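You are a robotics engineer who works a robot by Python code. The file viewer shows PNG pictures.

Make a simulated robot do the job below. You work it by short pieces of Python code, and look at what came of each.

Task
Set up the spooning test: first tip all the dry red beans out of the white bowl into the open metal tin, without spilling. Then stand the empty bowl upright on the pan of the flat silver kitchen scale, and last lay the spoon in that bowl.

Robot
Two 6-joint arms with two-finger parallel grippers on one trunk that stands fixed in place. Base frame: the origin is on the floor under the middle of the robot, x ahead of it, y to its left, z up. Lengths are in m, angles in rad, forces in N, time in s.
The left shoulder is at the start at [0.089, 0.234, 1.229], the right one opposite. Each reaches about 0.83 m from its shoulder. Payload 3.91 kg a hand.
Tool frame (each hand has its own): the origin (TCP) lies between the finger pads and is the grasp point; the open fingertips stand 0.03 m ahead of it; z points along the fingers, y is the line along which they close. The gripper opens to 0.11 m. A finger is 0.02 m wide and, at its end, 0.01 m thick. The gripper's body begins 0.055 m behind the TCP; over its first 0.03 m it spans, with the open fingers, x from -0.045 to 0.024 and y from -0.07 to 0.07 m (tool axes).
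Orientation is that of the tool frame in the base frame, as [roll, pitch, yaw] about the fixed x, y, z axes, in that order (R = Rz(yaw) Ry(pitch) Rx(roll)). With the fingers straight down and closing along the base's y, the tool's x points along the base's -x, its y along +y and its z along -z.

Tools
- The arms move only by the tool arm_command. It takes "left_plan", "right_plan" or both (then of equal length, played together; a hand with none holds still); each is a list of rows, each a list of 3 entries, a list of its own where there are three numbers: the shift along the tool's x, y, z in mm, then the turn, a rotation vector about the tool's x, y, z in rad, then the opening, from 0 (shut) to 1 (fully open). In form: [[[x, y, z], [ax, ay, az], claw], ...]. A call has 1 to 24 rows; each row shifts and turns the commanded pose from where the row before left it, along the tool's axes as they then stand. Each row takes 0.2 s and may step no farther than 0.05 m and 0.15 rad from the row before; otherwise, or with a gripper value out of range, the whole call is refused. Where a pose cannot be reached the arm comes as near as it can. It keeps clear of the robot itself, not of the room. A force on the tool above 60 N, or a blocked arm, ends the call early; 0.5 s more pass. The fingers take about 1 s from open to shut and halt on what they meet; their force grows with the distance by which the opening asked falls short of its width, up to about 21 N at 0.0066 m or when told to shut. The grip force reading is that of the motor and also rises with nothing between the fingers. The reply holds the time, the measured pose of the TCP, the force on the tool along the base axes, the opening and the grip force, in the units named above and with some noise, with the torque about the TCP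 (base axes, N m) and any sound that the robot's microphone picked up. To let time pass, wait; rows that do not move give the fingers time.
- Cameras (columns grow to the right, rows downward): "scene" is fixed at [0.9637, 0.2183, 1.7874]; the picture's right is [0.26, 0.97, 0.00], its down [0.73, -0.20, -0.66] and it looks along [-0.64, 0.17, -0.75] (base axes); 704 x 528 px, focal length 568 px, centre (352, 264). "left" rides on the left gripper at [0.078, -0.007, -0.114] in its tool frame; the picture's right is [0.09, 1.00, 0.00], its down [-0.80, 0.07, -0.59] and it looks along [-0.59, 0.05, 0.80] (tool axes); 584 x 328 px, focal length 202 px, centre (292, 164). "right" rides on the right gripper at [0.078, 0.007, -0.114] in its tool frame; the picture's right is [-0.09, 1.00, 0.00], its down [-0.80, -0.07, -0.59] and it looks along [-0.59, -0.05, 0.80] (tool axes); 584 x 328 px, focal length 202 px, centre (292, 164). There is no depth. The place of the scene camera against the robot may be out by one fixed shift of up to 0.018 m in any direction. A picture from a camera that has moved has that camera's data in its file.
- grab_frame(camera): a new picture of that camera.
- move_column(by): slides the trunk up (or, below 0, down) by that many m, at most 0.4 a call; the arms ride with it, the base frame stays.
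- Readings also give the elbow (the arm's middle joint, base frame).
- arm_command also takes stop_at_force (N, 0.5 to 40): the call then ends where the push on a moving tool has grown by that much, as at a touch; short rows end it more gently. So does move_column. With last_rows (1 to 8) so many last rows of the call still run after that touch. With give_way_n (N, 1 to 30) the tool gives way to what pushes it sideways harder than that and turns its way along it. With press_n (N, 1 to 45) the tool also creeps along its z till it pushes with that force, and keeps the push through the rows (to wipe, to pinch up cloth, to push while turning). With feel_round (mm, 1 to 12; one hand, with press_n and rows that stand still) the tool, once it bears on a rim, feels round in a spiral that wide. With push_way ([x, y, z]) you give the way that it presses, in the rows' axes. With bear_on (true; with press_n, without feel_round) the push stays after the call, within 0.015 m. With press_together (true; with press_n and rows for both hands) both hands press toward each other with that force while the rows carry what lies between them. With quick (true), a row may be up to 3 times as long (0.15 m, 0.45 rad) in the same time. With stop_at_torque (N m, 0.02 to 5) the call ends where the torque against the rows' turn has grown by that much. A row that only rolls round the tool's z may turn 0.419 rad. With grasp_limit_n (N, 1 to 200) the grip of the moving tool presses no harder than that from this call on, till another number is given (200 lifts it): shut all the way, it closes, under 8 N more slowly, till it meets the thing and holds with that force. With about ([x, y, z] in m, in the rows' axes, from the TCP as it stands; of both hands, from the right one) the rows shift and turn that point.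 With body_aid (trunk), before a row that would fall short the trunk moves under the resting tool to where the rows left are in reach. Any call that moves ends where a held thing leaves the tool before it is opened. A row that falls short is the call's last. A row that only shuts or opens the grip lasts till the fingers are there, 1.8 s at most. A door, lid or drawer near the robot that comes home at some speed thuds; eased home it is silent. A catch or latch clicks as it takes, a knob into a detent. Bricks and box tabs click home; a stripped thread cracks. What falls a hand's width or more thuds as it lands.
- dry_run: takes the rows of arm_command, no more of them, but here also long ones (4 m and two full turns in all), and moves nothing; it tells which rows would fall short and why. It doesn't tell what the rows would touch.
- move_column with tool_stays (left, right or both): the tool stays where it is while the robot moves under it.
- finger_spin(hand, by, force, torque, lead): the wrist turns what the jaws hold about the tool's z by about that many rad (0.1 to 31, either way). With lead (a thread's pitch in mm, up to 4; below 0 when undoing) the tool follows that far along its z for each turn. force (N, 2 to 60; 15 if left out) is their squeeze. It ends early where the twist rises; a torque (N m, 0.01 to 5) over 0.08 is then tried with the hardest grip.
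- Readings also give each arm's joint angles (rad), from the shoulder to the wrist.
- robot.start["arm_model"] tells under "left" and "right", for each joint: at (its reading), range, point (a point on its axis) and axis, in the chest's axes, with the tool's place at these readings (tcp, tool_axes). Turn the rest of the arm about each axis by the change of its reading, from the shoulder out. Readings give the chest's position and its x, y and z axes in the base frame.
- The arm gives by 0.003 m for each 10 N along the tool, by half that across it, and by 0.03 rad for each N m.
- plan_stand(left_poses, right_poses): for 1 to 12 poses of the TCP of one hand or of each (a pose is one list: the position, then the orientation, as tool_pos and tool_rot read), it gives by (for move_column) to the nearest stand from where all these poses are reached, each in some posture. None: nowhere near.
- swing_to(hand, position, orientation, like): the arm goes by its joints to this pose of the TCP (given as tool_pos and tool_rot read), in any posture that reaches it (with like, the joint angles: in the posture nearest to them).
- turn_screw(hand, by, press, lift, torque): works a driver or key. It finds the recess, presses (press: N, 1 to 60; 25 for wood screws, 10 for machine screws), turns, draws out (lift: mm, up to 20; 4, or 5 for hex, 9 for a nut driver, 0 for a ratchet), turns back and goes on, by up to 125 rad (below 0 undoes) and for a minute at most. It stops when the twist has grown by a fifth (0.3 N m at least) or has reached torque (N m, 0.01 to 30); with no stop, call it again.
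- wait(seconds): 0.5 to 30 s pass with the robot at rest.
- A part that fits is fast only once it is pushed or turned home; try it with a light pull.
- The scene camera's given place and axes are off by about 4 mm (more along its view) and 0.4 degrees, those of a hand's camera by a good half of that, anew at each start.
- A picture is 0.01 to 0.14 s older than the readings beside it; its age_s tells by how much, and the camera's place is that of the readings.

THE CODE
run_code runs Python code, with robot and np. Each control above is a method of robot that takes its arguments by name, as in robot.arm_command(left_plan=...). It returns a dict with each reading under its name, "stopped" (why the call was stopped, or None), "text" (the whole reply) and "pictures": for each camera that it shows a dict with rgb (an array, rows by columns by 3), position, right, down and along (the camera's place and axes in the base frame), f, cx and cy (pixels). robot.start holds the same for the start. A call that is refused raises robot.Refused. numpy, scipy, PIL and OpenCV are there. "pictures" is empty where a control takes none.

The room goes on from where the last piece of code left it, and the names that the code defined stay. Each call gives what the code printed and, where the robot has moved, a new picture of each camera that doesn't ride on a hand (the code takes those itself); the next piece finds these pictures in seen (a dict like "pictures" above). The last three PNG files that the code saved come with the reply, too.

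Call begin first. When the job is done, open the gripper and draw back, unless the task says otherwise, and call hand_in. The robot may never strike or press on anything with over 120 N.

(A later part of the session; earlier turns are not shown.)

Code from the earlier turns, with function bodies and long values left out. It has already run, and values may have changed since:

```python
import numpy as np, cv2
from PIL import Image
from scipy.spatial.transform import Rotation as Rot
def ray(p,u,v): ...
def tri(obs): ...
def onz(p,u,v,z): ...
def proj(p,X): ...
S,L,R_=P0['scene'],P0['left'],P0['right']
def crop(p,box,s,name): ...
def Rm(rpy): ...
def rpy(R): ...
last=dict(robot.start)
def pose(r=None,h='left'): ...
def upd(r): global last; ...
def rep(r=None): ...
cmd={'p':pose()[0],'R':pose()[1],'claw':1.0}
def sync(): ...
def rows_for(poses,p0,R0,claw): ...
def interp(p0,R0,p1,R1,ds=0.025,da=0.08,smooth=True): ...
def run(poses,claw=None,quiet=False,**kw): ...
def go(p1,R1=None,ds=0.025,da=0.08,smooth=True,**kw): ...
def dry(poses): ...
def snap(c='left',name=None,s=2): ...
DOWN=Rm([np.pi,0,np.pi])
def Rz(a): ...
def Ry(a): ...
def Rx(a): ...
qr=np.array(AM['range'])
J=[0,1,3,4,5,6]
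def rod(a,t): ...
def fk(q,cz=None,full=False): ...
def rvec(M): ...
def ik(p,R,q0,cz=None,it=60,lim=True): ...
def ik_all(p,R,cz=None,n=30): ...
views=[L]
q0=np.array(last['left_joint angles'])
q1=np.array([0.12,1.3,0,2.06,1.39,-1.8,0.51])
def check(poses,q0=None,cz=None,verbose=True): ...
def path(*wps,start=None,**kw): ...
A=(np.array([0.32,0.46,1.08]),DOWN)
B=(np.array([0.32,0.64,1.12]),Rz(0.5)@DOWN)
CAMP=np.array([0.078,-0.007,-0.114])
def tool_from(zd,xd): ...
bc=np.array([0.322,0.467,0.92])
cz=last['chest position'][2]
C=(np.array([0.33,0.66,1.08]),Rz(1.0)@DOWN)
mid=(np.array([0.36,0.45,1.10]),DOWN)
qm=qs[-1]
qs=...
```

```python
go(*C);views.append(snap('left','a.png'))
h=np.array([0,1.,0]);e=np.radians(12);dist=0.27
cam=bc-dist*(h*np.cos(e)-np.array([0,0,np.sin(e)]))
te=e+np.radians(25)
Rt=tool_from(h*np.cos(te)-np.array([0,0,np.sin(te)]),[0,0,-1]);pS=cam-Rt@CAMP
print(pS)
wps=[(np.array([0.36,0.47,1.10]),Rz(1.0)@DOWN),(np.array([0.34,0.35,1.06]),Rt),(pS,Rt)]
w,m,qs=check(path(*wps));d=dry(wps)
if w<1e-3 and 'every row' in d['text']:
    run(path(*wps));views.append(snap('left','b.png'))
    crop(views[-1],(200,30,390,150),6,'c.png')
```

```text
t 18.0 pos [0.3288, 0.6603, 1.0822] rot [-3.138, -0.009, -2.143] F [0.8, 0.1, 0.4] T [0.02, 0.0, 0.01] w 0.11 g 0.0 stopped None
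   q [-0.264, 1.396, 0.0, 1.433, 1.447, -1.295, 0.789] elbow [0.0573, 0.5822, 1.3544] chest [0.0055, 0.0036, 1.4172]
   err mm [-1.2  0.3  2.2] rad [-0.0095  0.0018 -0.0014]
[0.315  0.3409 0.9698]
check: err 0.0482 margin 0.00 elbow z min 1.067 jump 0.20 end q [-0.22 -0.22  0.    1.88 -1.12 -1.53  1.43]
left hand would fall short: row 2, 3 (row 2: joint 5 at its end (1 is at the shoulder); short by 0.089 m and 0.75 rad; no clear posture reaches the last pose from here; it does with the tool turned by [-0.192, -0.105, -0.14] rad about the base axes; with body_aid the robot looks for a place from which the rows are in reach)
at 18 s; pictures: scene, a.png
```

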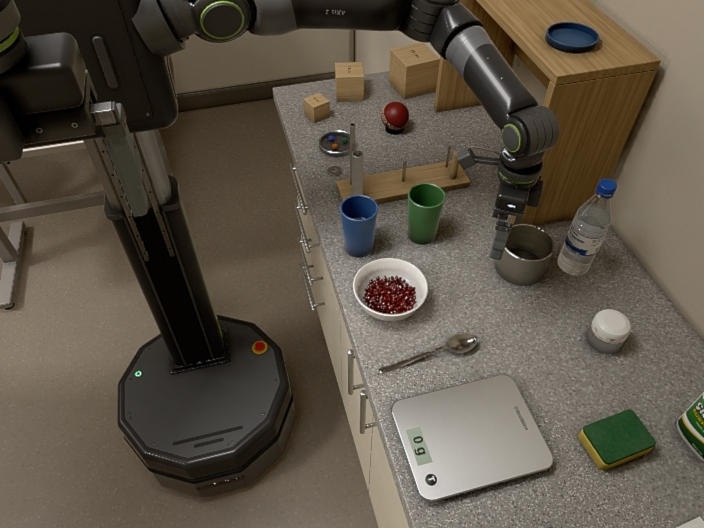

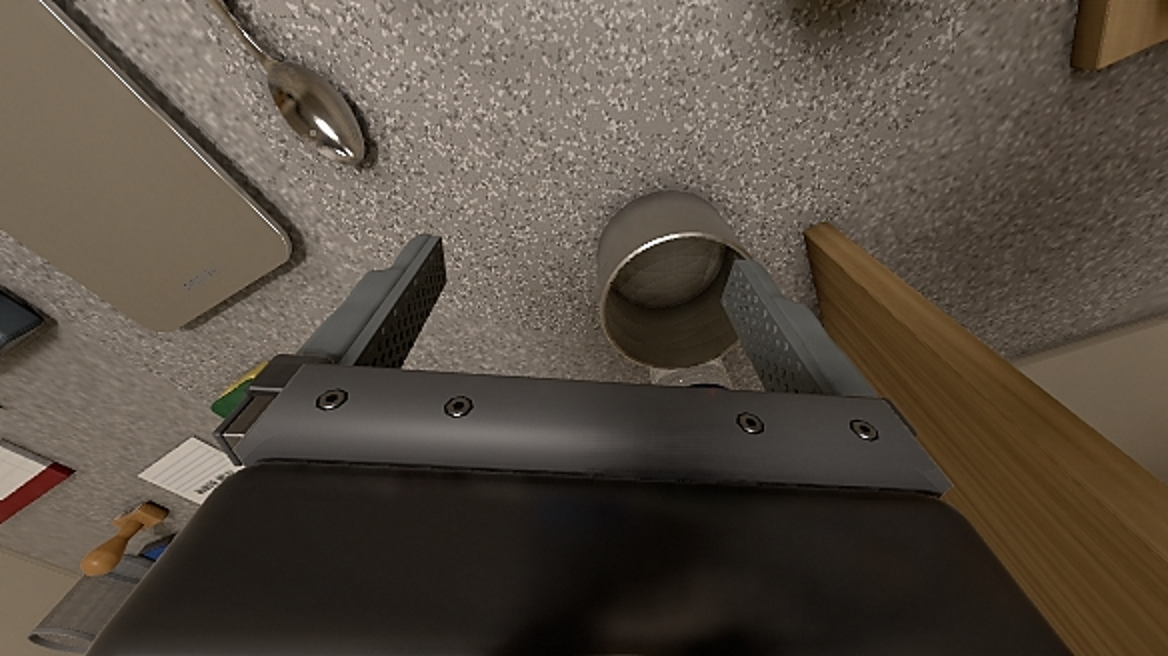

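```python
def sideview(az,el,dist,up=25):
    a=np.radians(az);h=np.array([np.cos(a),np.sin(a),0]);e=np.radians(el)
    cam=bc-dist*(h*np.cos(e)-np.array([0,0,np.sin(e)]))
    te=e+np.radians(up)
    Rt=tool_from(h*np.cos(te)-np.array([0,0,np.sin(te)]),[0,0,-1]);return cam-Rt@CAMP,Rt
for az,el,dist in [(72,10,0.255),(75,12,0.25),(70,12,0.25),(80,10,0.25)]:
    pS,Rt=sideview(az,el,dist)
    wps=[(np.array([0.33,0.46,1.06]),Rz(0.5)@DOWN),(np.array([0.30,0.37,1.01]),Rt),(pS,Rt)]
    print(pS,[pS+Rt@np.array([0,s*0.06,0.03]) for s in (-1,1)]);w,m,qs=check(path(*wps));d=dry(wps)
```

```text
[0.2804 0.3617 0.9628] [array([0.3451, 0.3665, 0.9456]), array([0.231 , 0.4036, 0.9456])]
check: err 0.0000 margin 0.21 elbow z min 1.083 jump 0.14 end q [-0.47 -0.19  0.    2.   -1.05 -1.15  1.29]
left hand would fall short: row 3 (row 3: the arm would meet the robot's body; short by 0.05 m and 0.017 rad; no clear posture reaches the last pose from here; it does with the tool turned by [-0.209, -0.052, -0.157] rad about the base axes; with body_aid the robot looks for a place from which the rows are in reach)
[0.2877 0.3659 0.9657] [array([0.3518, 0.3735, 0.9476]), array([0.2359, 0.4046, 0.9476])]
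check: err 0.0000 margin 0.21 elbow z min 1.081 jump 0.14 end q [-0.42 -0.16  0.    2.   -1.   -1.25  1.28]
every row is in reach
[0.279  0.3693 0.9657] [array([0.3436, 0.3713, 0.9476]), array([0.2308, 0.4123, 0.9476])]
check: err 0.0000 margin 0.23 elbow z min 1.084 jump 0.14 end q [-0.48 -0.14  0.    2.04 -0.95 -1.16  1.23]
every row is in reach
[0.2963 0.3618 0.9619] [array([0.3597, 0.3756, 0.9447]), array([0.2415, 0.3964, 0.9447])]
check: err 0.0000 margin 0.18 elbow z min 1.078 jump 0.13 end q [-0.36 -0.18  0.    1.93 -1.09 -1.31  1.37]
left hand would fall short: row 3 (row 3: the arm would meet the robot's body; short by 0.049 m and 0.0 rad; no clear posture reaches the last pose from here; it does with the tool turned by [-0.209, -0.07, -0.157] rad about the base axes; with body_aid the robot looks for a place from which the rows are in reach)
at 18 s; pictures: scene
```

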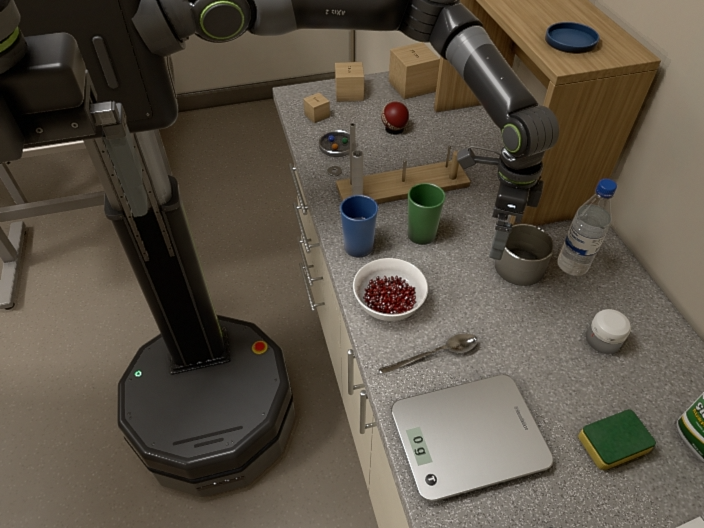

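```python
S2=snap('scene')
def height(p,foot,top,z0):
    f=onz(p,*foot,z0);zs=np.linspace(z0,z0+0.5,501)
    uv=proj(p,np.c_[np.full(501,f[0]),np.full(501,f[1]),zs]);return f,zs[np.argmin(np.linalg.norm(uv-np.array(top),axis=1))]
print('peg',height(S2,(357,194),(357,153),0.915),height(S2,(352,183),(352,125),0.915))
print('green',height(S2,(422,230),(426,196),0.90),'blue',height(S2,(359,243),(359,208),0.9))
print('bottle',height(S2,(574,260),(607,185),0.90))
print('shelf',height(S2,(511,226),(557,80),0.90))
pS,Rt=sideview(78,14,0.25)
wps=[(np.array([0.33,0.46,1.06]),Rz(0.5)@DOWN),(np.array([0.305,0.38,1.02]),Rt),(pS,Rt)]
w,m,qs=check(path(*wps));d=dry(wps)
for q in qs[::3]:
    p,R,pts,_=fk(q,cz,True);print(p.round(3),pts[3].round(3),pts[5].round(3))
```

```text
peg (array([0.0196, 0.4851, 0.915 ]), np.float64(1.032)) (array([-0.0206,  0.484 ,  0.915 ]), np.float64(1.076))
green (array([0.1544, 0.5961, 0.9   ]), np.float64(0.999)) blue (array([0.1562, 0.4519, 0.9   ]), np.float64(1.002))
bottle (array([0.3208, 0.8736, 0.9   ]), np.float64(1.105))
shelf (array([0.194 , 0.7904, 0.9   ]), np.float64(1.259))
check: err 0.0000 margin 0.18 elbow z min 1.077 jump 0.13 end q [-0.37 -0.14  0.    2.01 -0.96 -1.34  1.28]
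every row is in reach
[0.33  0.651 1.079] [0.059 0.577 1.345] [0.33  0.651 1.269]
[0.33  0.608 1.075] [0.052 0.576 1.344] [0.33  0.608 1.265]
[0.33  0.55  1.069] [0.047 0.571 1.323] [0.33  0.55  1.259]
[0.33  0.496 1.064] [0.048 0.557 1.284] [0.33  0.496 1.254]
[0.33 0.46 1.06] [0.051 0.541 1.25 ] [0.33 0.46 1.25]
[0.328 0.453 1.056] [0.043 0.532 1.235] [0.319 0.44  1.246]
[0.324 0.442 1.051] [0.033 0.51  1.205] [0.304 0.409 1.237]
[0.32  0.429 1.045] [0.022 0.464 1.159] [0.29  0.371 1.223]
[0.316 0.415 1.038] [0.011 0.394 1.113] [0.279 0.331 1.204]
[0.312 0.402 1.031] [0.    0.315 1.085] [0.274 0.293 1.182]
[0.308 0.39  1.025] [-0.006  0.251  1.078] [0.272 0.262 1.16 ]
[0.306 0.382 1.021] [-0.008  0.211  1.078] [0.274 0.24  1.144]
[0.301 0.375 1.001] [-0.016  0.193  1.082] [0.27  0.23  1.121]
[0.293 0.366 0.969] [-0.025  0.18   1.087] [0.263 0.221 1.089]
at 18 s; pictures: scene
```

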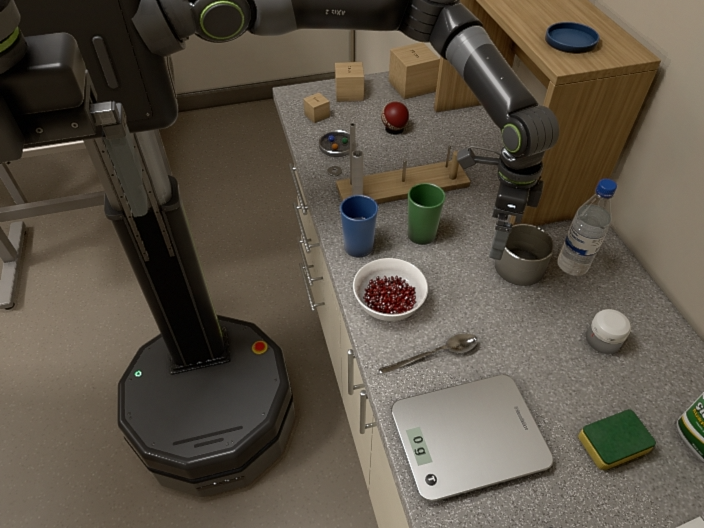

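```python
run(path(*wps,da=0.06));views.append(snap('left','b.png'))
uv=proj(views[-1],bc);print(uv)
u,v=uv.astype(int)
crop(views[-1],(u-80,v-50,u+80,v+50),8,'c.png');print(u-80,v-50)
```

```text
t 29.1 pos [0.2929, 0.3649, 0.9707] rot [3.141, 0.885, -1.777] F [0.2, -0.2, -0.8] T [-0.03, -0.01, 0.02] w 0.11 g 0.0 stopped None
   q [-0.384, -0.157, 0.0, 2.032, -0.965, -1.344, 1.267] elbow [-0.0285, 0.178, 1.0894] chest [0.0041, 0.0023, 1.4174]
   err mm [-0.4446 -0.9552  1.3447] rad [-0.0049  0.0014  0.0037]
[283.5693 120.3036]
203 70
at 29 s; pictures: scene, b.png, c.png
```

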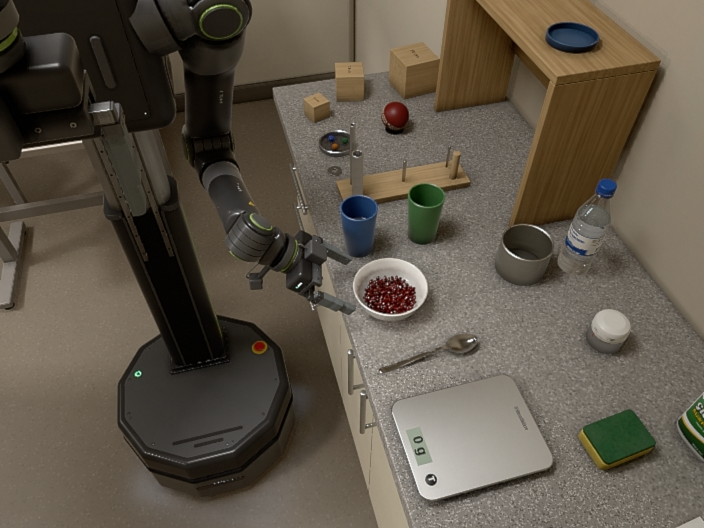

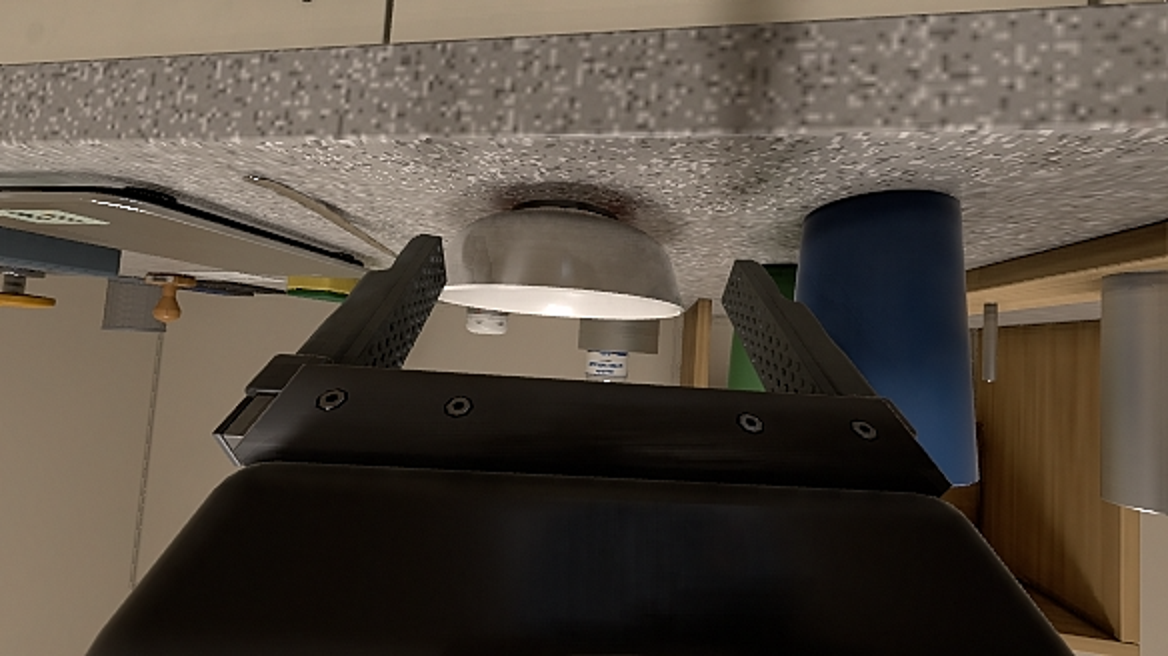

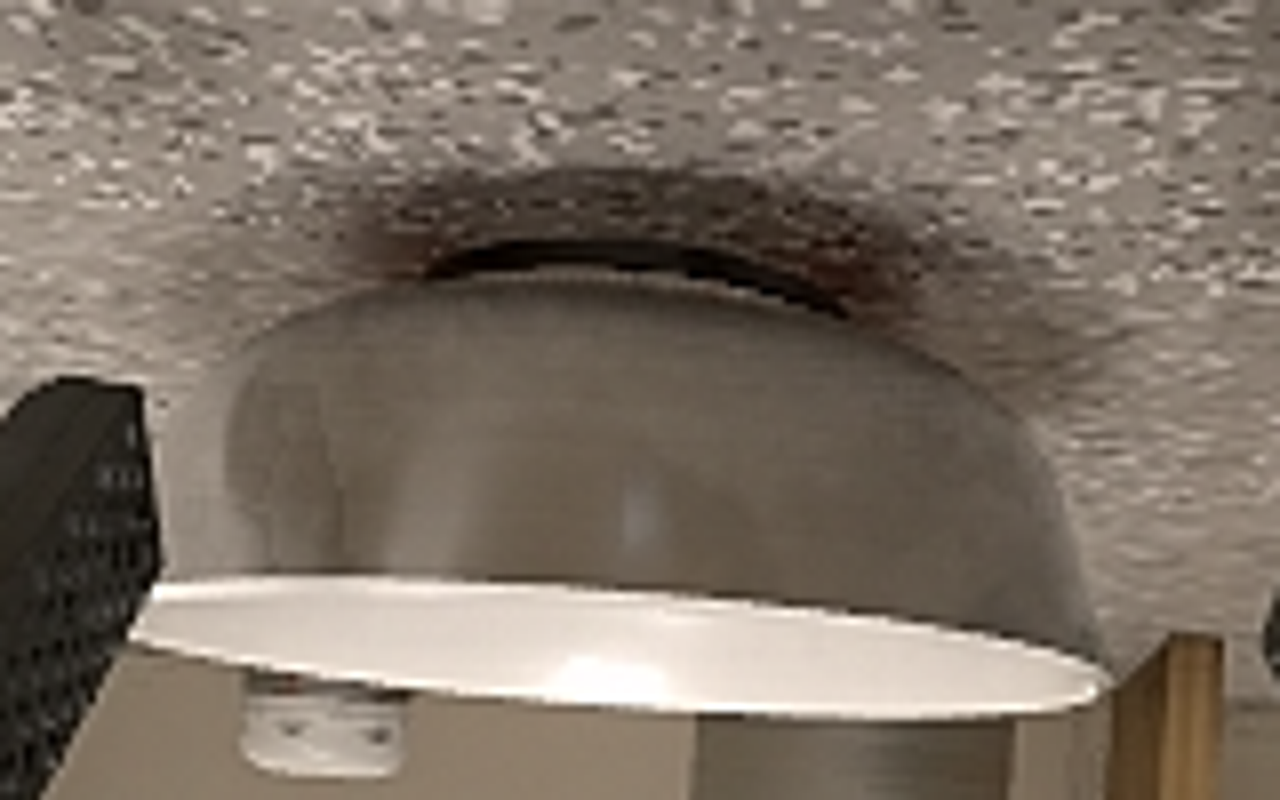

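```python
from scipy.optimize import least_squares
def px2(u,v):return ((u+0.5)/2-0.5,(v+0.5)/2-0.5)
def c8(u,v):return (203+(u+0.5)/8-0.5,70+(v+0.5)/8-0.5)
def circ(c,r,n=360,Rb=np.eye(3)):
    t=np.linspace(0,2*np.pi,n,endpoint=False);return np.array(c)+(np.c_[np.cos(t),np.sin(t),0*t]*r)@Rb.T
def polydist(P,pts):
    A=P;B=np.roll(P,-1,0);d=B-A;out=[]
    for q in pts:
        t=np.clip(((q-A)*d).sum(1)/(d*d).sum(1),0,1);out.append(np.linalg.norm(A+d*t[:,None]-q,axis=1).min())
    return np.array(out)
def fitc(obs,x0):
    f=lambda x:np.concatenate([polydist(proj(p,circ(x[:3],x[3])),np.array(pts)) for p,pts in obs])
    s=least_squares(f,x0,x_scale=0.001);return s.x,np.sqrt(np.mean(s.fun**2))
bobs=[(views[3],[px2(*a) for a in [(587,53),(463,180),(708,180),(588,301)]]),
      (views[2],[px2(*a) for a in [(506,48),(701,48),(601,163)]]),
      (views[1],[px2(*a) for a in [(657,97),(609,152),(706,143),(655,199)]]),
      (views[0],[px2(*a) for a in [(690,124),(619,195),(749,178),(676,253)]]),
      (views[6],[c8(*a) for a in [(400,575),(700,590),(950,626),(1112,683),(850,718),(550,706),(250,665)]])]
xb,e=fitc(bobs,[0.322,0.467,0.945,0.068]);print('bowl',xb,e)
tobs=[(views[5],[px2(*a) for a in [(600,310),(690,232),(670,368),(640,247)]]),
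      (views[4],[px2(*a) for a in [(647,255),(735,180),(800,240),(705,315)]]),
      (views[2],[px2(*a) for a in [(932,105),(975,153),(1101,25),(980,28)]]),
      (views[3],[px2(*a) for a in [(1004,265),(1045,304),(1065,185)]]),
      (views[0],[px2(*a) for a in [(903,218),(930,250),(1010,185),(985,160)]])]
xt,e=fitc(tobs,[0.304,0.757,0.97,0.05]);print('tin',xt,e)
def overlay(p,curves,box,s,name):
    im=Image.fromarray(p['rgb']).crop(box);im=np.array(im.resize((im.width*s,im.height*s),Image.BICUBIC))
    for X in curves:
        for u,v in (proj(p,X).reshape(-1,2)-np.array(box[:2])+0.5)*s-0.5:
            if np.isfinite(u) and abs(u)<1e4 and abs(v)<1e4: cv2.circle(im,(int(round(u)),int(round(v))),1,(0,255,0),-1)
    if name:Image.fromarray(im).save(name)
    return im
overlay(views[6],[circ(xb[:3],xb[3],90),circ(xt[:3],xt[3],60)],(203,70,363,190),7,'a.png')
overlay(S2,[circ(xb[:3],xb[3],60),circ(xt[:3],xt[3],60)],(330,190,600,340),5,'b.png')
overlay(views[3],[circ(xb[:3],xb[3],90),circ(xt[:3],xt[3],60)],(220,10,584,170),4,'c.png')
# silhouette profile
p=views[6];o=np.array(p['position']);ax=np.r_[xb[:2],0]
for uv in [(1105,670),(1085,600),(1072,540),(1058,485),(1035,430),(1000,395),(950,362),(880,328),(845,315)]:
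    o,d=ray(p,*c8(*uv));t=((ax-o)[:2]@d[:2])/(d[:2]@d[:2]);X=o+d*t;print(uv,'r %.4f z %.4f'%(np.linalg.norm((X-ax)[:2]),X[2]))
```

```text
bowl [0.3219 0.4589 0.9596 0.0703] 0.677620995257401
tin [0.305  0.741  0.9863 0.0493] 1.0884343626972652
(1105, 670) r 0.0684 z 0.9580
(1085, 600) r 0.0652 z 0.9485
(1072, 540) r 0.0630 z 0.9401
(1058, 485) r 0.0607 z 0.9324
(1035, 430) r 0.0572 z 0.9246
(1000, 395) r 0.0521 z 0.9194
(950, 362) r 0.0448 z 0.9144
(880, 328) r 0.0345 z 0.9092
(845, 315) r 0.0294 z 0.9073
at 29 s; pictures: a.png, b.png, c.png
```

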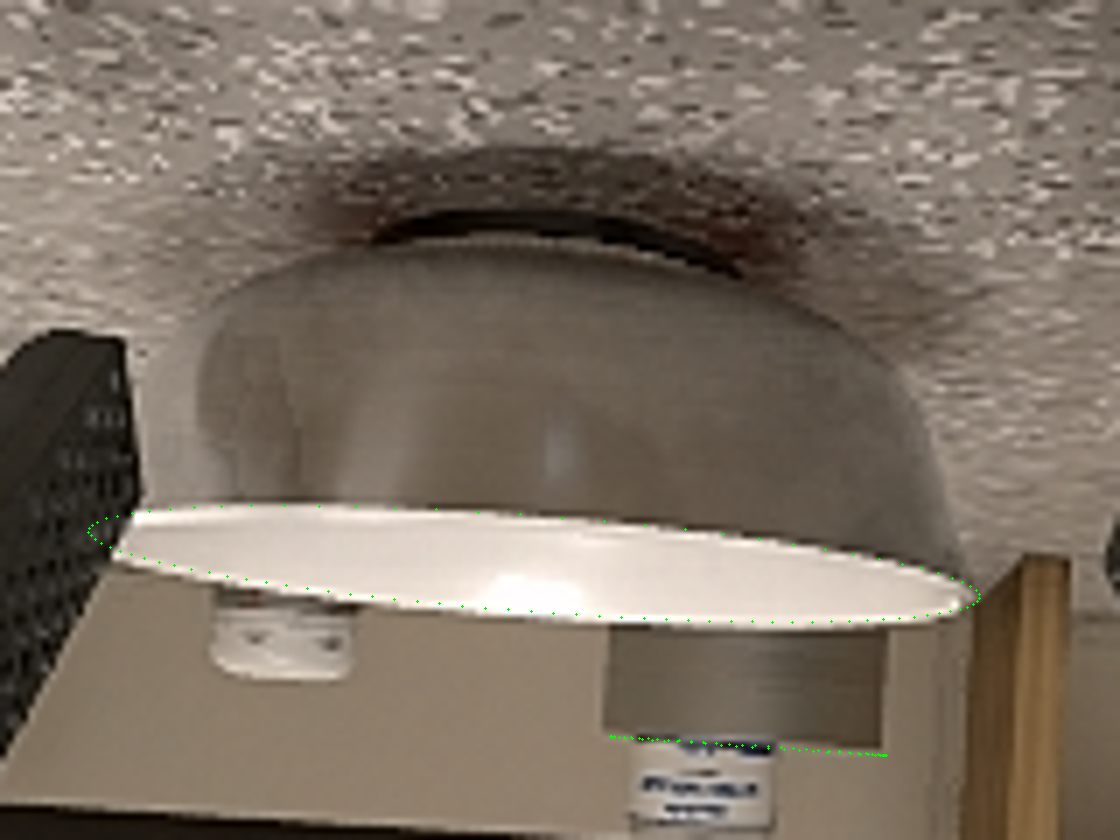

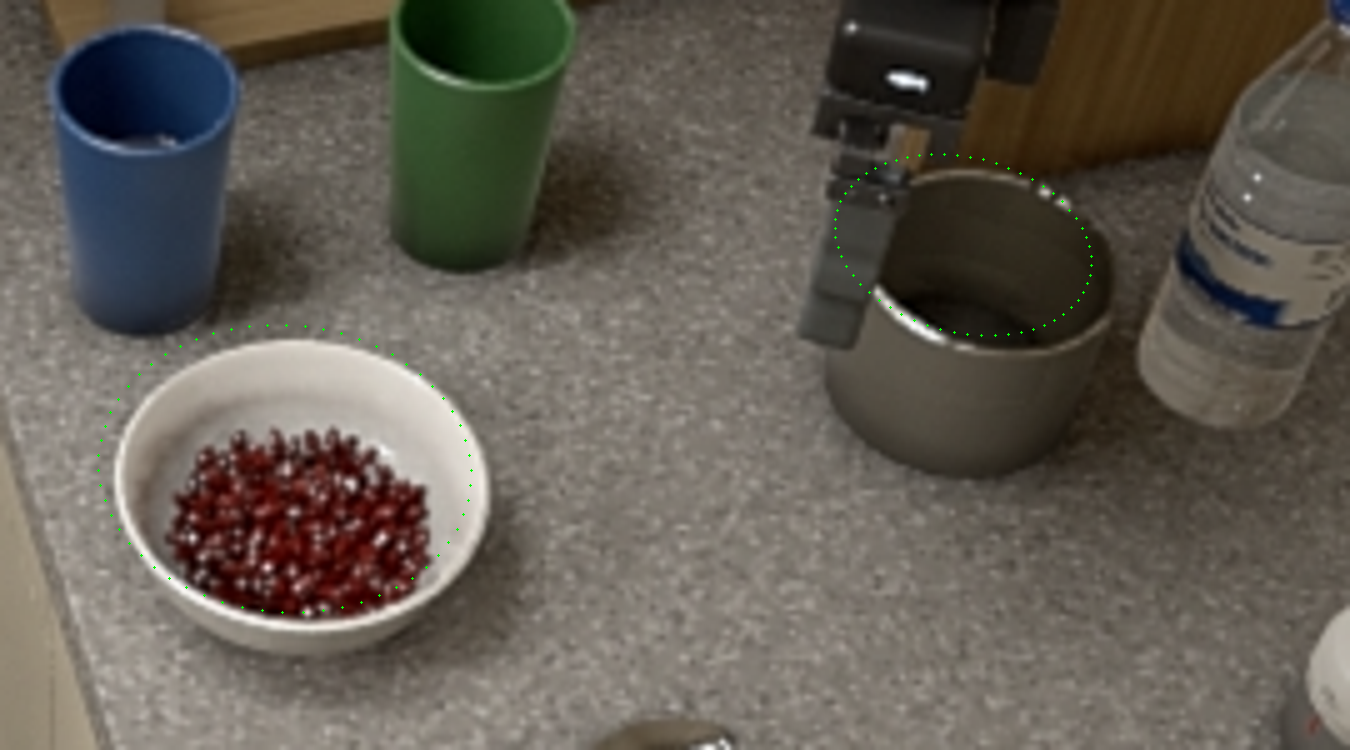

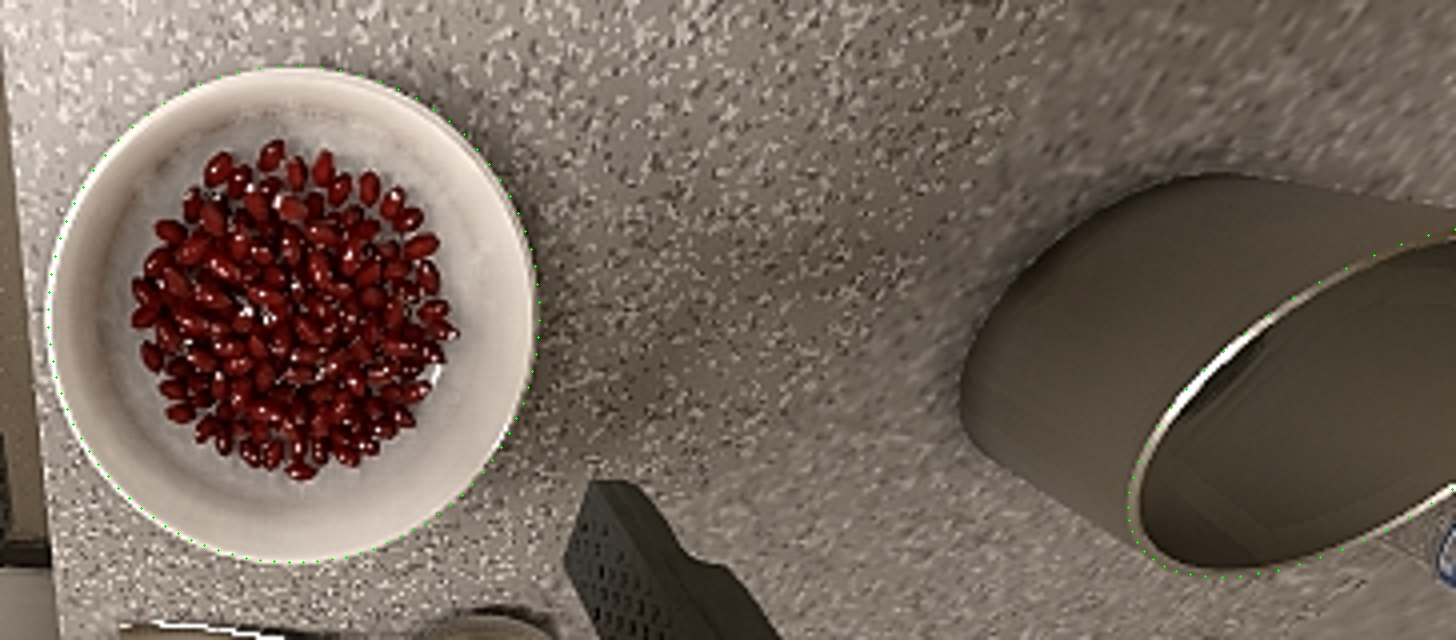

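```python
V=views
print('spoon end',tri([(V[3],*px2(502,334)),(V[2],*px2(524,217)),(V[4],*px2(194,137)),(V[6],*px2(246,177))]))
print('spoon tip',tri([(V[3],*px2(720,345)),(V[2],*px2(712,223)),(V[5],*px2(358,162))]))
print('shelf foot',tri([(V[4],*px2(824,123)),(V[5],*px2(804,233)),(V[0],*px2(992,96)),(V[1],*px2(886,78))]))
print('T',tri([(V[4],*px2(186,350)),(V[1],*px2(600,329)),(R_,*px2(867,161))]))
print('jar',tri([(V[3],*px2(966,444)),(V[2],*px2(919,308)),(V[0],*px2(898,346))]))
print('cap',tri([(V[1],*px2(998,217)),(S,607-3.7,184-3)]))
print('green',tri([(V[1],*px2(800,30)),(S,426-3.7,196-3)]),'blue',tri([(V[1],*px2(675,22)),(S,359-3.7,208-3)]))
print('bottle foot',onz(S,574-3.7,260-3,0.902))
# fingertip check
p=views[6];pt,Rt_=pose()
curves=[]
for s in (-1,1):
    cs=np.array([[0.01,s*0.055,0.03],[0.01,s*0.065,0.03],[-0.01,s*0.065,0.03],[-0.01,s*0.055,0.03],[0.01,s*0.055,0.03]])
    curves.append(np.concatenate([np.linspace(cs[i],cs[i+1],8) for i in range(4)])@Rt_.T+pt)
    curves.append(np.linspace([0.01,s*0.055,0.03],[0.01,s*0.055,-0.05],17)@Rt_.T+pt)
    curves.append(np.linspace([-0.01,s*0.055,0.03],[-0.01,s*0.055,-0.05],17)@Rt_.T+pt)
overlay(p,curves,(130,90,450,220),4,'a.png')
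print((np.array(p['position'])-pt)@Rt_)
crop(snap('scene'),(200,170,380,330),6,'b.png')
```

```text
spoon end (array([0.4645, 0.3958, 0.9121]), [0.0022581718293378803, 0.0018849991427360635, 0.0018446035143892222, 0.0023363501621071372])
spoon tip (array([0.4469, 0.5832, 0.9303]), [0.002967283025831802, 0.0016005819456407606, 0.003935657314368651])
shelf foot (array([0.2052, 0.7741, 0.91  ]), [0.0021932148201840125, 0.0009396108018727218, 0.0005836976759341024, 0.002219028146318916])
T (array([0.6753, 0.4131, 0.9284]), [0.002246518606092734, 0.00238434334760067, 0.0011069611659715924])
jar (array([0.4982, 0.8004, 0.9713]), [0.000886246802793053, 0.002981391408062581, 0.0036813273441801])
cap (array([0.325 , 0.8555, 1.12  ]), [0.002491958170092567, 0.002491958170092457])
green (array([0.1657, 0.582 , 1.0214]), [0.001206298144520473, 0.001206298144520186]) blue (array([0.1711, 0.4391, 1.0271]), [9.796591460251958e-05, 9.796591460250732e-05])
bottle foot [0.3127 0.8689 0.902 ]
[ 0.0759 -0.0064 -0.1133]
at 29 s; pictures: a.png, b.png
```

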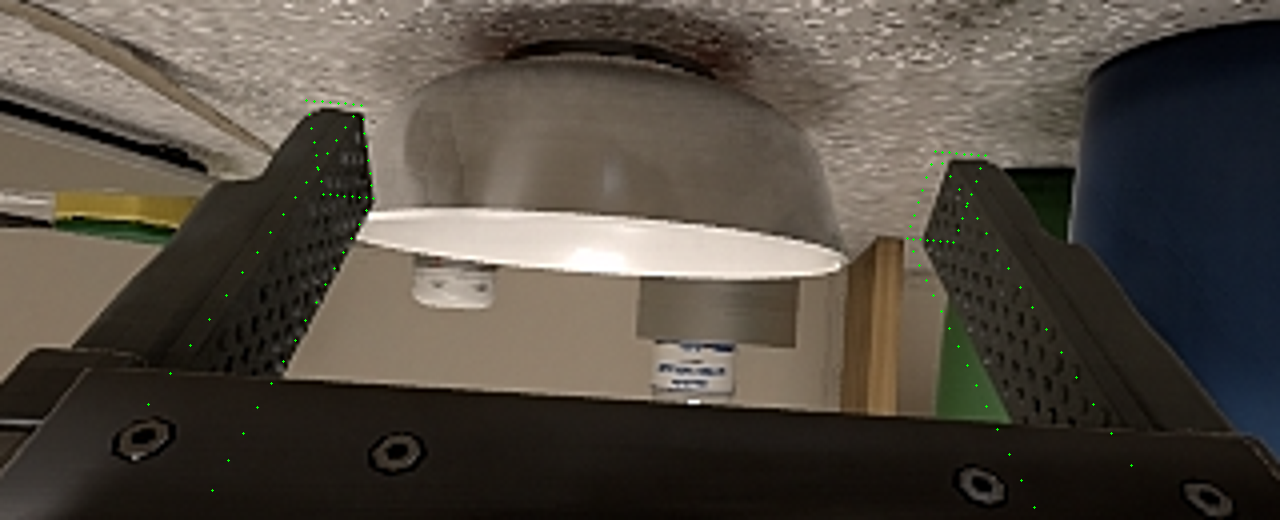

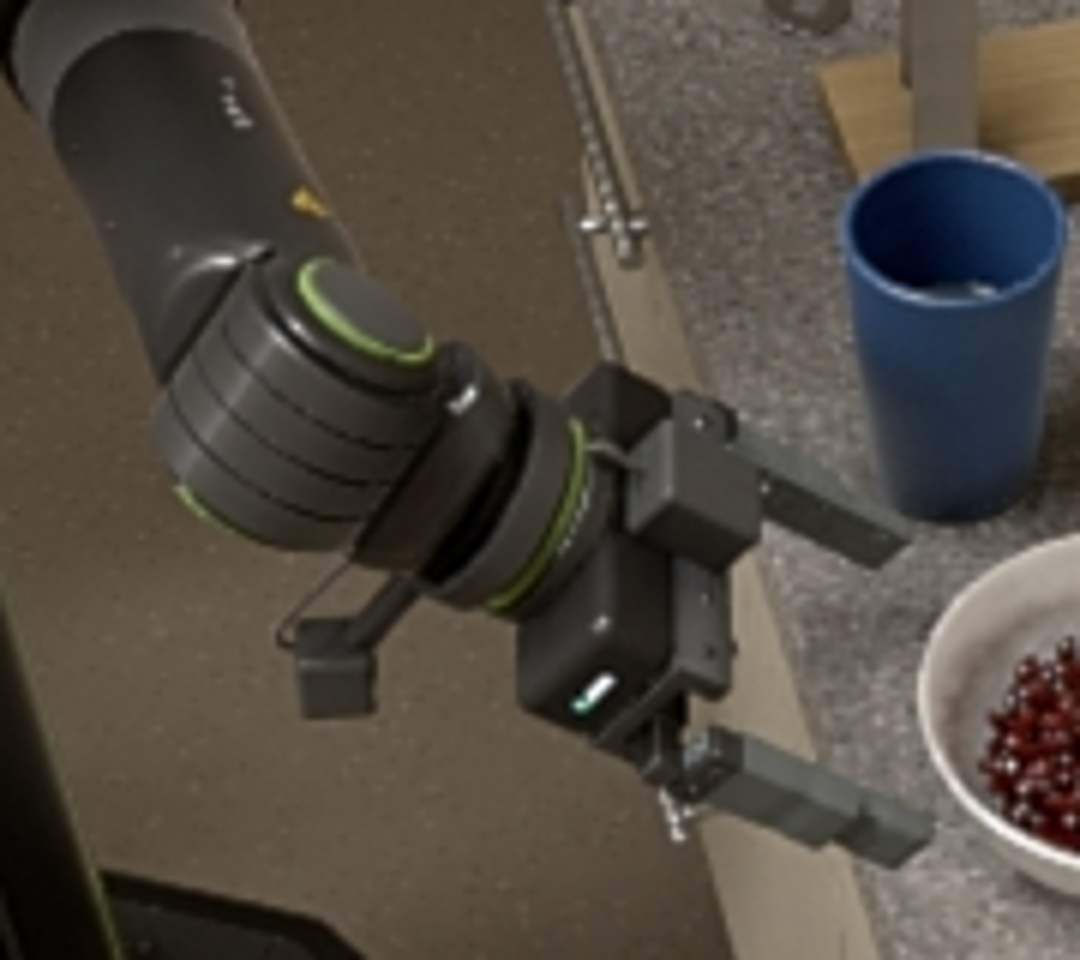

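```python
import time
ZC=0.906
BC=np.array([0.322,0.459,0.959]);BR=0.0695
TC=np.array([0.305,0.741,0.9855]);TR=0.0488
prof=np.array([[0.0695,0],[0.0684,-0.003],[0.0657,-0.0105],[0.0635,-0.019],[0.061,-0.027],[0.0575,-0.0345],[0.052,-0.040],[0.045,-0.045],[0.0345,-0.050],[0.03,-0.054]])
pr=np.concatenate([np.linspace(prof[i],prof[i+1],3,endpoint=False) for i in range(len(prof)-1)])
tt=np.linspace(0,2*np.pi,120,endpoint=False)
BOWL=np.concatenate([np.c_[r*np.cos(tt),r*np.sin(tt),np.full(120,z)] for r,z in pr])
cyls={'blue':(0.168,0.44,0.039,1.027),'green':(0.163,0.584,0.039,1.025),'bottle':(0.322,0.86,0.036,1.122),'jar':(0.498,0.80,0.033,0.973),'peg':(0.0,0.48,0.03,1.085),'peg2':(0.02,0.69,0.03,1.0)}
def d_cyl(X,c):
    dr=np.hypot(X[:,0]-c[0],X[:,1]-c[1])-c[2];dz=X[:,2]-c[3]
    return np.where((dr<0)&(dz<0),np.maximum(dr,dz),np.hypot(np.maximum(dr,0),np.maximum(dz,0)))
def d_shelf(X):
    d=np.c_[X[:,0]-0.207,0.772-X[:,1],X[:,2]-1.28];return np.linalg.norm(np.maximum(d,0),axis=1)+np.minimum(d.max(1),0)
def d_tin(X):
    dr=np.abs(np.hypot(X[:,0]-TC[0],X[:,1]-TC[1])-(TR-0.001))-0.001;dz=X[:,2]-TC[2]
    return np.hypot(np.maximum(dr,0),np.maximum(dz,0))
def boxpts(x,y,z,n=(3,5,2)):
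    return np.array(np.meshgrid(np.linspace(*x,n[0]),np.linspace(*y,n[1]),np.linspace(*z,n[2]))).reshape(3,-1).T
HP=[np.c_[boxpts((-0.012,0.012),(-0.018,0.018),(-0.055,0.03),(2,2,5)),np.zeros(20)],
    np.c_[boxpts((-0.024,0.024),(-0.06,0.06),(-0.055,-0.085)),np.zeros(30)],
    np.c_[boxpts((-0.048,-0.024),(-0.02,0.02),(-0.055,-0.095),(2,2,2)),np.zeros(8)],
    np.c_[boxpts((-0.03,0.03),(-0.06,0.06),(-0.075,-0.11)),np.zeros(30)],
    np.array([[0,0,-0.13,0.045],[0,0,-0.16,0.045],[0,0,-0.19,0.058],[0.085,-0.007,-0.122,0.026],[0.06,0,-0.14,0.015]])]
HP=np.concatenate(HP)
def clear(q,p,R,cz,extra=None,tin=True):
    _,_,pts,_=fk(q,cz,True)
    X=np.concatenate([HP[:,:3]@R.T+p,np.linspace(pts[3],pts[5],6),np.linspace(pts[1],pts[3],5)]);rad=np.r_[HP[:,3],np.full(6,0.05),np.full(5,0.055)]
    out={k:(d_cyl(X,c)-rad).min() for k,c in cyls.items()}
    out['shelf']=(d_shelf(X)-rad).min()
    if tin:out['tin']=(d_cyl(X,(TC[0],TC[1],TR,TC[2]))-rad).min()
    m=X[:,1]+rad>0.375
    out['counter']=(X[m,2]-rad[m]-ZC).min() if m.any() else 1
    if extra is not None:
        for k,c in cyls.items():out['b_'+k]=d_cyl(extra,c).min()
        out['b_shelf']=d_shelf(extra).min()
    k=min(out,key=out.get);return out[k],k
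SL=np.radians(16)
def grasp_in_bowl(lam,flip,depth=0.026):
    # bowl frame: grasp on +x side; lam>0 leans the hand toward +y of the bowl
    a=-np.array([np.sin(SL),0,np.cos(SL)]);m=np.array([np.cos(SL),0,-np.sin(SL)]);t=np.array([0,1.,0])
    z=a*np.cos(lam)-t*np.sin(lam);y=m*flip;Rg=np.c_[np.cross(y,z),y,z]
    rimp=np.array([BR-0.0025,0,0])
    c=rimp+a*depth*0.5   # middle of the contact patch
    tip=c+z*(depth*0.5)
    return tip-z*0.03,Rg
def bowl_pose(theta,daz,phi,back,clr=0.005):
    # lip at bowl azimuth phi points to world azimuth daz; tilt theta
    d=np.array([np.cos(daz),np.sin(daz),0]);k=np.cross([0,0,1],d)
    Rb=Rot.from_rotvec(k*theta).as_matrix()@Rz(daz-phi)
    lip=np.array([BR*np.cos(phi),BR*np.sin(phi),0])
    return d,Rb,lip
def lip_height(theta,back,clr):
    d,Rb,lip=bowl_pose(theta,0,0,back)
    X=(BOWL-lip)@Rb.T+TC-d*back
    for h in np.arange(0.08,-0.03,-0.001):
        if d_tin(X+[0,0,h]).min()<clr:return h+0.001
    return -0.03
for th in [0,20,30,40,50,60,70,80,90,100,110,120]:
    print(th,[round(lip_height(np.radians(th),b,0.005),3) for b in (0.0,0.01,0.02)])
```

```text
0 [np.float64(0.058), np.float64(0.058), np.float64(0.053)]
20 [np.float64(0.04), np.float64(0.039), np.float64(0.037)]
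30 [np.float64(0.032), np.float64(0.032), np.float64(0.03)]
40 [np.float64(0.024), np.float64(0.025), np.float64(0.024)]
50 [np.float64(0.017), np.float64(0.018), np.float64(0.017)]
60 [np.float64(0.009), np.float64(0.012), np.float64(0.012)]
70 [np.float64(0.002), np.float64(0.006), np.float64(0.007)]
80 [np.float64(-0.006), np.float64(-0.0), np.float64(0.002)]
90 [np.float64(-0.011), np.float64(-0.007), np.float64(-0.003)]
100 [np.float64(-0.011), np.float64(-0.01), np.float64(-0.008)]
110 [np.float64(-0.01), np.float64(-0.01), np.float64(-0.008)]
120 [np.float64(-0.009), np.float64(-0.009), np.float64(-0.008)]
at 29 s; pictures: none, as the robot has not moved
```

```python
TH=np.radians([0,20,30,40,50,60,70,80,90,100,110,120,130])
HH=np.array([0.060,0.041,0.033,0.026,0.019,0.012,0.006,0.001,-0.003,-0.004,-0.004,-0.004,-0.004])
def pour_pose(theta,daz,phi,G,back=0.01,dz=0.0):
    d,Rb,lip=bowl_pose(theta,daz,phi,back)
    Lp=TC-d*back+np.array([0,0,np.interp(theta,TH,HH)+dz])
    cb=Lp-Rb@lip
    return cb+Rb@G[0],Rb@G[1],cb,Rb
def margin(q,skip7=False):
    m=np.minimum(q-qr[:,0],qr[:,1]-q)
    return m[[0,1,3,4,5]].min() if skip7 else m[J].min()
BS=BOWL[::17]
res=[];t0=time.time()
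qseed=np.array([-0.1,1.0,0,1.5,1.0,-1.4,0.5])
for cz_ in [1.44,1.36]:
 for side in (1,-1):     # lip at bowl azimuth side*90
  for dazd in range(0,360,15):
   # grasp azimuth in the world
   ga=(dazd-side*90)%360
   if not 180<=ga<=345: continue
   for lamd in (0,20,35):
     G=grasp_in_bowl(-side*np.radians(lamd),side)
     # choose the flip with the camera on the pour side
     if G[1][1,0]*side<0: G=grasp_in_bowl(-side*np.radians(lamd),-side)
     q=qseed.copy();ok=True;mm=9;cl=(9,'');qs=[]
     for th in np.radians([0,20,40,60,80,100,120]):
        p,R,cb,Rb=pour_pose(th,np.radians(dazd),side*np.pi/2,G)
        if th==0:
            best=None
            for q7 in (-2,0,2):
                q[6]=q7;qq,e=ik(p,R,q,cz_)
                if best is None or e<best[1]-1e-4:best=(qq,e)
            q,e=best
        else:q,e=ik(p,R,q,cz_)
        if e>1e-3:ok=False;break
        qs.append(q);mm=min(mm,margin(q));cl=min(cl,clear(q,p,R,cz_,BS@Rb.T+cb))
     if ok:res.append((cz_,side,dazd,lamd,mm,cl,qs))
print(time.time()-t0)
for r in res:
    if r[5][0]>0.005:print(r[:4],'m %.2f'%r[4],'cl %.3f'%r[5][0],r[5][1],r[6][0].round(2),r[6][-1].round(2))
```

```text
12.778558492660522
at 29 s; pictures: none, as the robot has not moved
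```

```python
print(len(res))
for r in res:
    print(r[:4],'m %.2f'%r[4],'cl %.3f'%r[5][0],r[5][1],r[6][0].round(2),r[6][-1].round(2))
```

```text
17
(1.44, 1, 270, 0) m 0.45 cl -0.080 shelf [-0.09  1.24  0.    0.48  1.77 -1.13  0.35] [-0.22  0.6   0.    0.87 -1.69 -1.39  2.5 ]
(1.44, 1, 285, 0) m 0.48 cl -0.073 shelf [-0.43  1.31  0.    0.86  1.89 -0.9   0.82] [-0.14  0.55  0.    0.89 -1.54 -1.53  2.26]
(1.44, 1, 300, 0) m 0.32 cl -0.036 shelf [-0.64  1.38  0.    1.11  1.85 -0.7   1.29] [ 0.01  0.52  0.    0.78 -1.44 -1.69  2.1 ]
(1.44, 1, 300, 20) m 0.36 cl -0.099 shelf [-0.35  1.26  0.    0.62  2.17 -1.16  0.73] [-0.11  0.58  0.    1.2  -1.07 -1.65  1.84]
(1.44, 1, 315, 0) m 0.18 cl -0.027 b_shelf [-0.77  1.44  0.    1.31  1.66 -0.58  1.85] [ 0.22  0.51  0.    0.49 -1.33 -1.83  2.08]
(1.44, 1, 315, 20) m 0.16 cl -0.051 shelf [-0.69  1.34  0.    1.02  2.39 -0.78  1.05] [ 0.08  0.56  0.    0.99 -1.01 -1.83  1.82]
(1.44, 1, 315, 35) m 0.13 cl -0.089 shelf [-0.45  1.22  0.    0.64  2.49 -1.19  0.77] [ 0.03  0.63  0.    1.21 -0.72 -1.87  1.74]
(1.44, 1, 330, 20) m 0.02 cl -0.030 b_shelf [-0.89  1.42  0.    1.3   2.43 -0.44  1.39] [ 0.33  0.56  0.    0.6  -0.92 -1.93  1.91]
(1.44, 1, 330, 35) m 0.00 cl -0.032 shelf [-0.79  1.29  0.    1.09  2.8  -0.72  0.92] [ 0.25  0.63  0.    0.89 -0.66 -1.99  1.82]
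(1.44, -1, 180, 0) m 0.52 cl -0.040 green [ 0.03  1.06  0.    1.31  0.79 -1.41 -0.19] [-0.2   0.68  0.    0.55  0.62  1.48  0.59]
(1.44, -1, 180, 20) m 0.25 cl -0.027 green [ 0.32  0.92  0.    1.    0.49 -1.75 -0.34] [-0.49  0.8   0.    1.02  0.66  1.01  0.5 ]
(1.44, -1, 180, 35) m 0.19 cl -0.022 green [ 0.57  0.82  0.    0.59  0.19 -1.81 -0.47] [-0.63  0.93  0.    1.24  0.71  0.72  0.51]
(1.44, -1, 225, 0) m 0.21 cl -0.046 blue [ 0.57  0.98  0.    0.45  0.55 -1.41  0.09] [-0.09  0.54  0.    0.86 -1.85 -1.31  2.79]
(1.36, -1, 195, 20) m 0.03 cl -0.063 green [ 0.51  1.01  0.    0.84  0.51 -1.91 -0.24] [-0.67  0.94  0.    1.53 -1.72 -0.86  2.97]
(1.36, -1, 210, 0) m 0.21 cl -0.057 peg [ 0.32  1.12  0.    1.03  0.77 -1.65  0.1 ] [-0.37  0.71  0.    1.32 -1.8  -1.17  2.79]
(1.36, -1, 225, 0) m 0.36 cl -0.048 peg [ 0.49  1.09  0.    0.74  0.66 -1.65  0.17] [-0.25  0.66  0.    1.29 -1.64 -1.26  2.51]
(1.36, -1, 240, 0) m 0.09 cl -0.052 blue [ 0.86  1.07  0.    0.12  0.41 -1.45  0.16] [-0.09  0.62  0.    1.18 -1.54 -1.39  2.31]
at 29 s; pictures: none, as the robot has not moved
```

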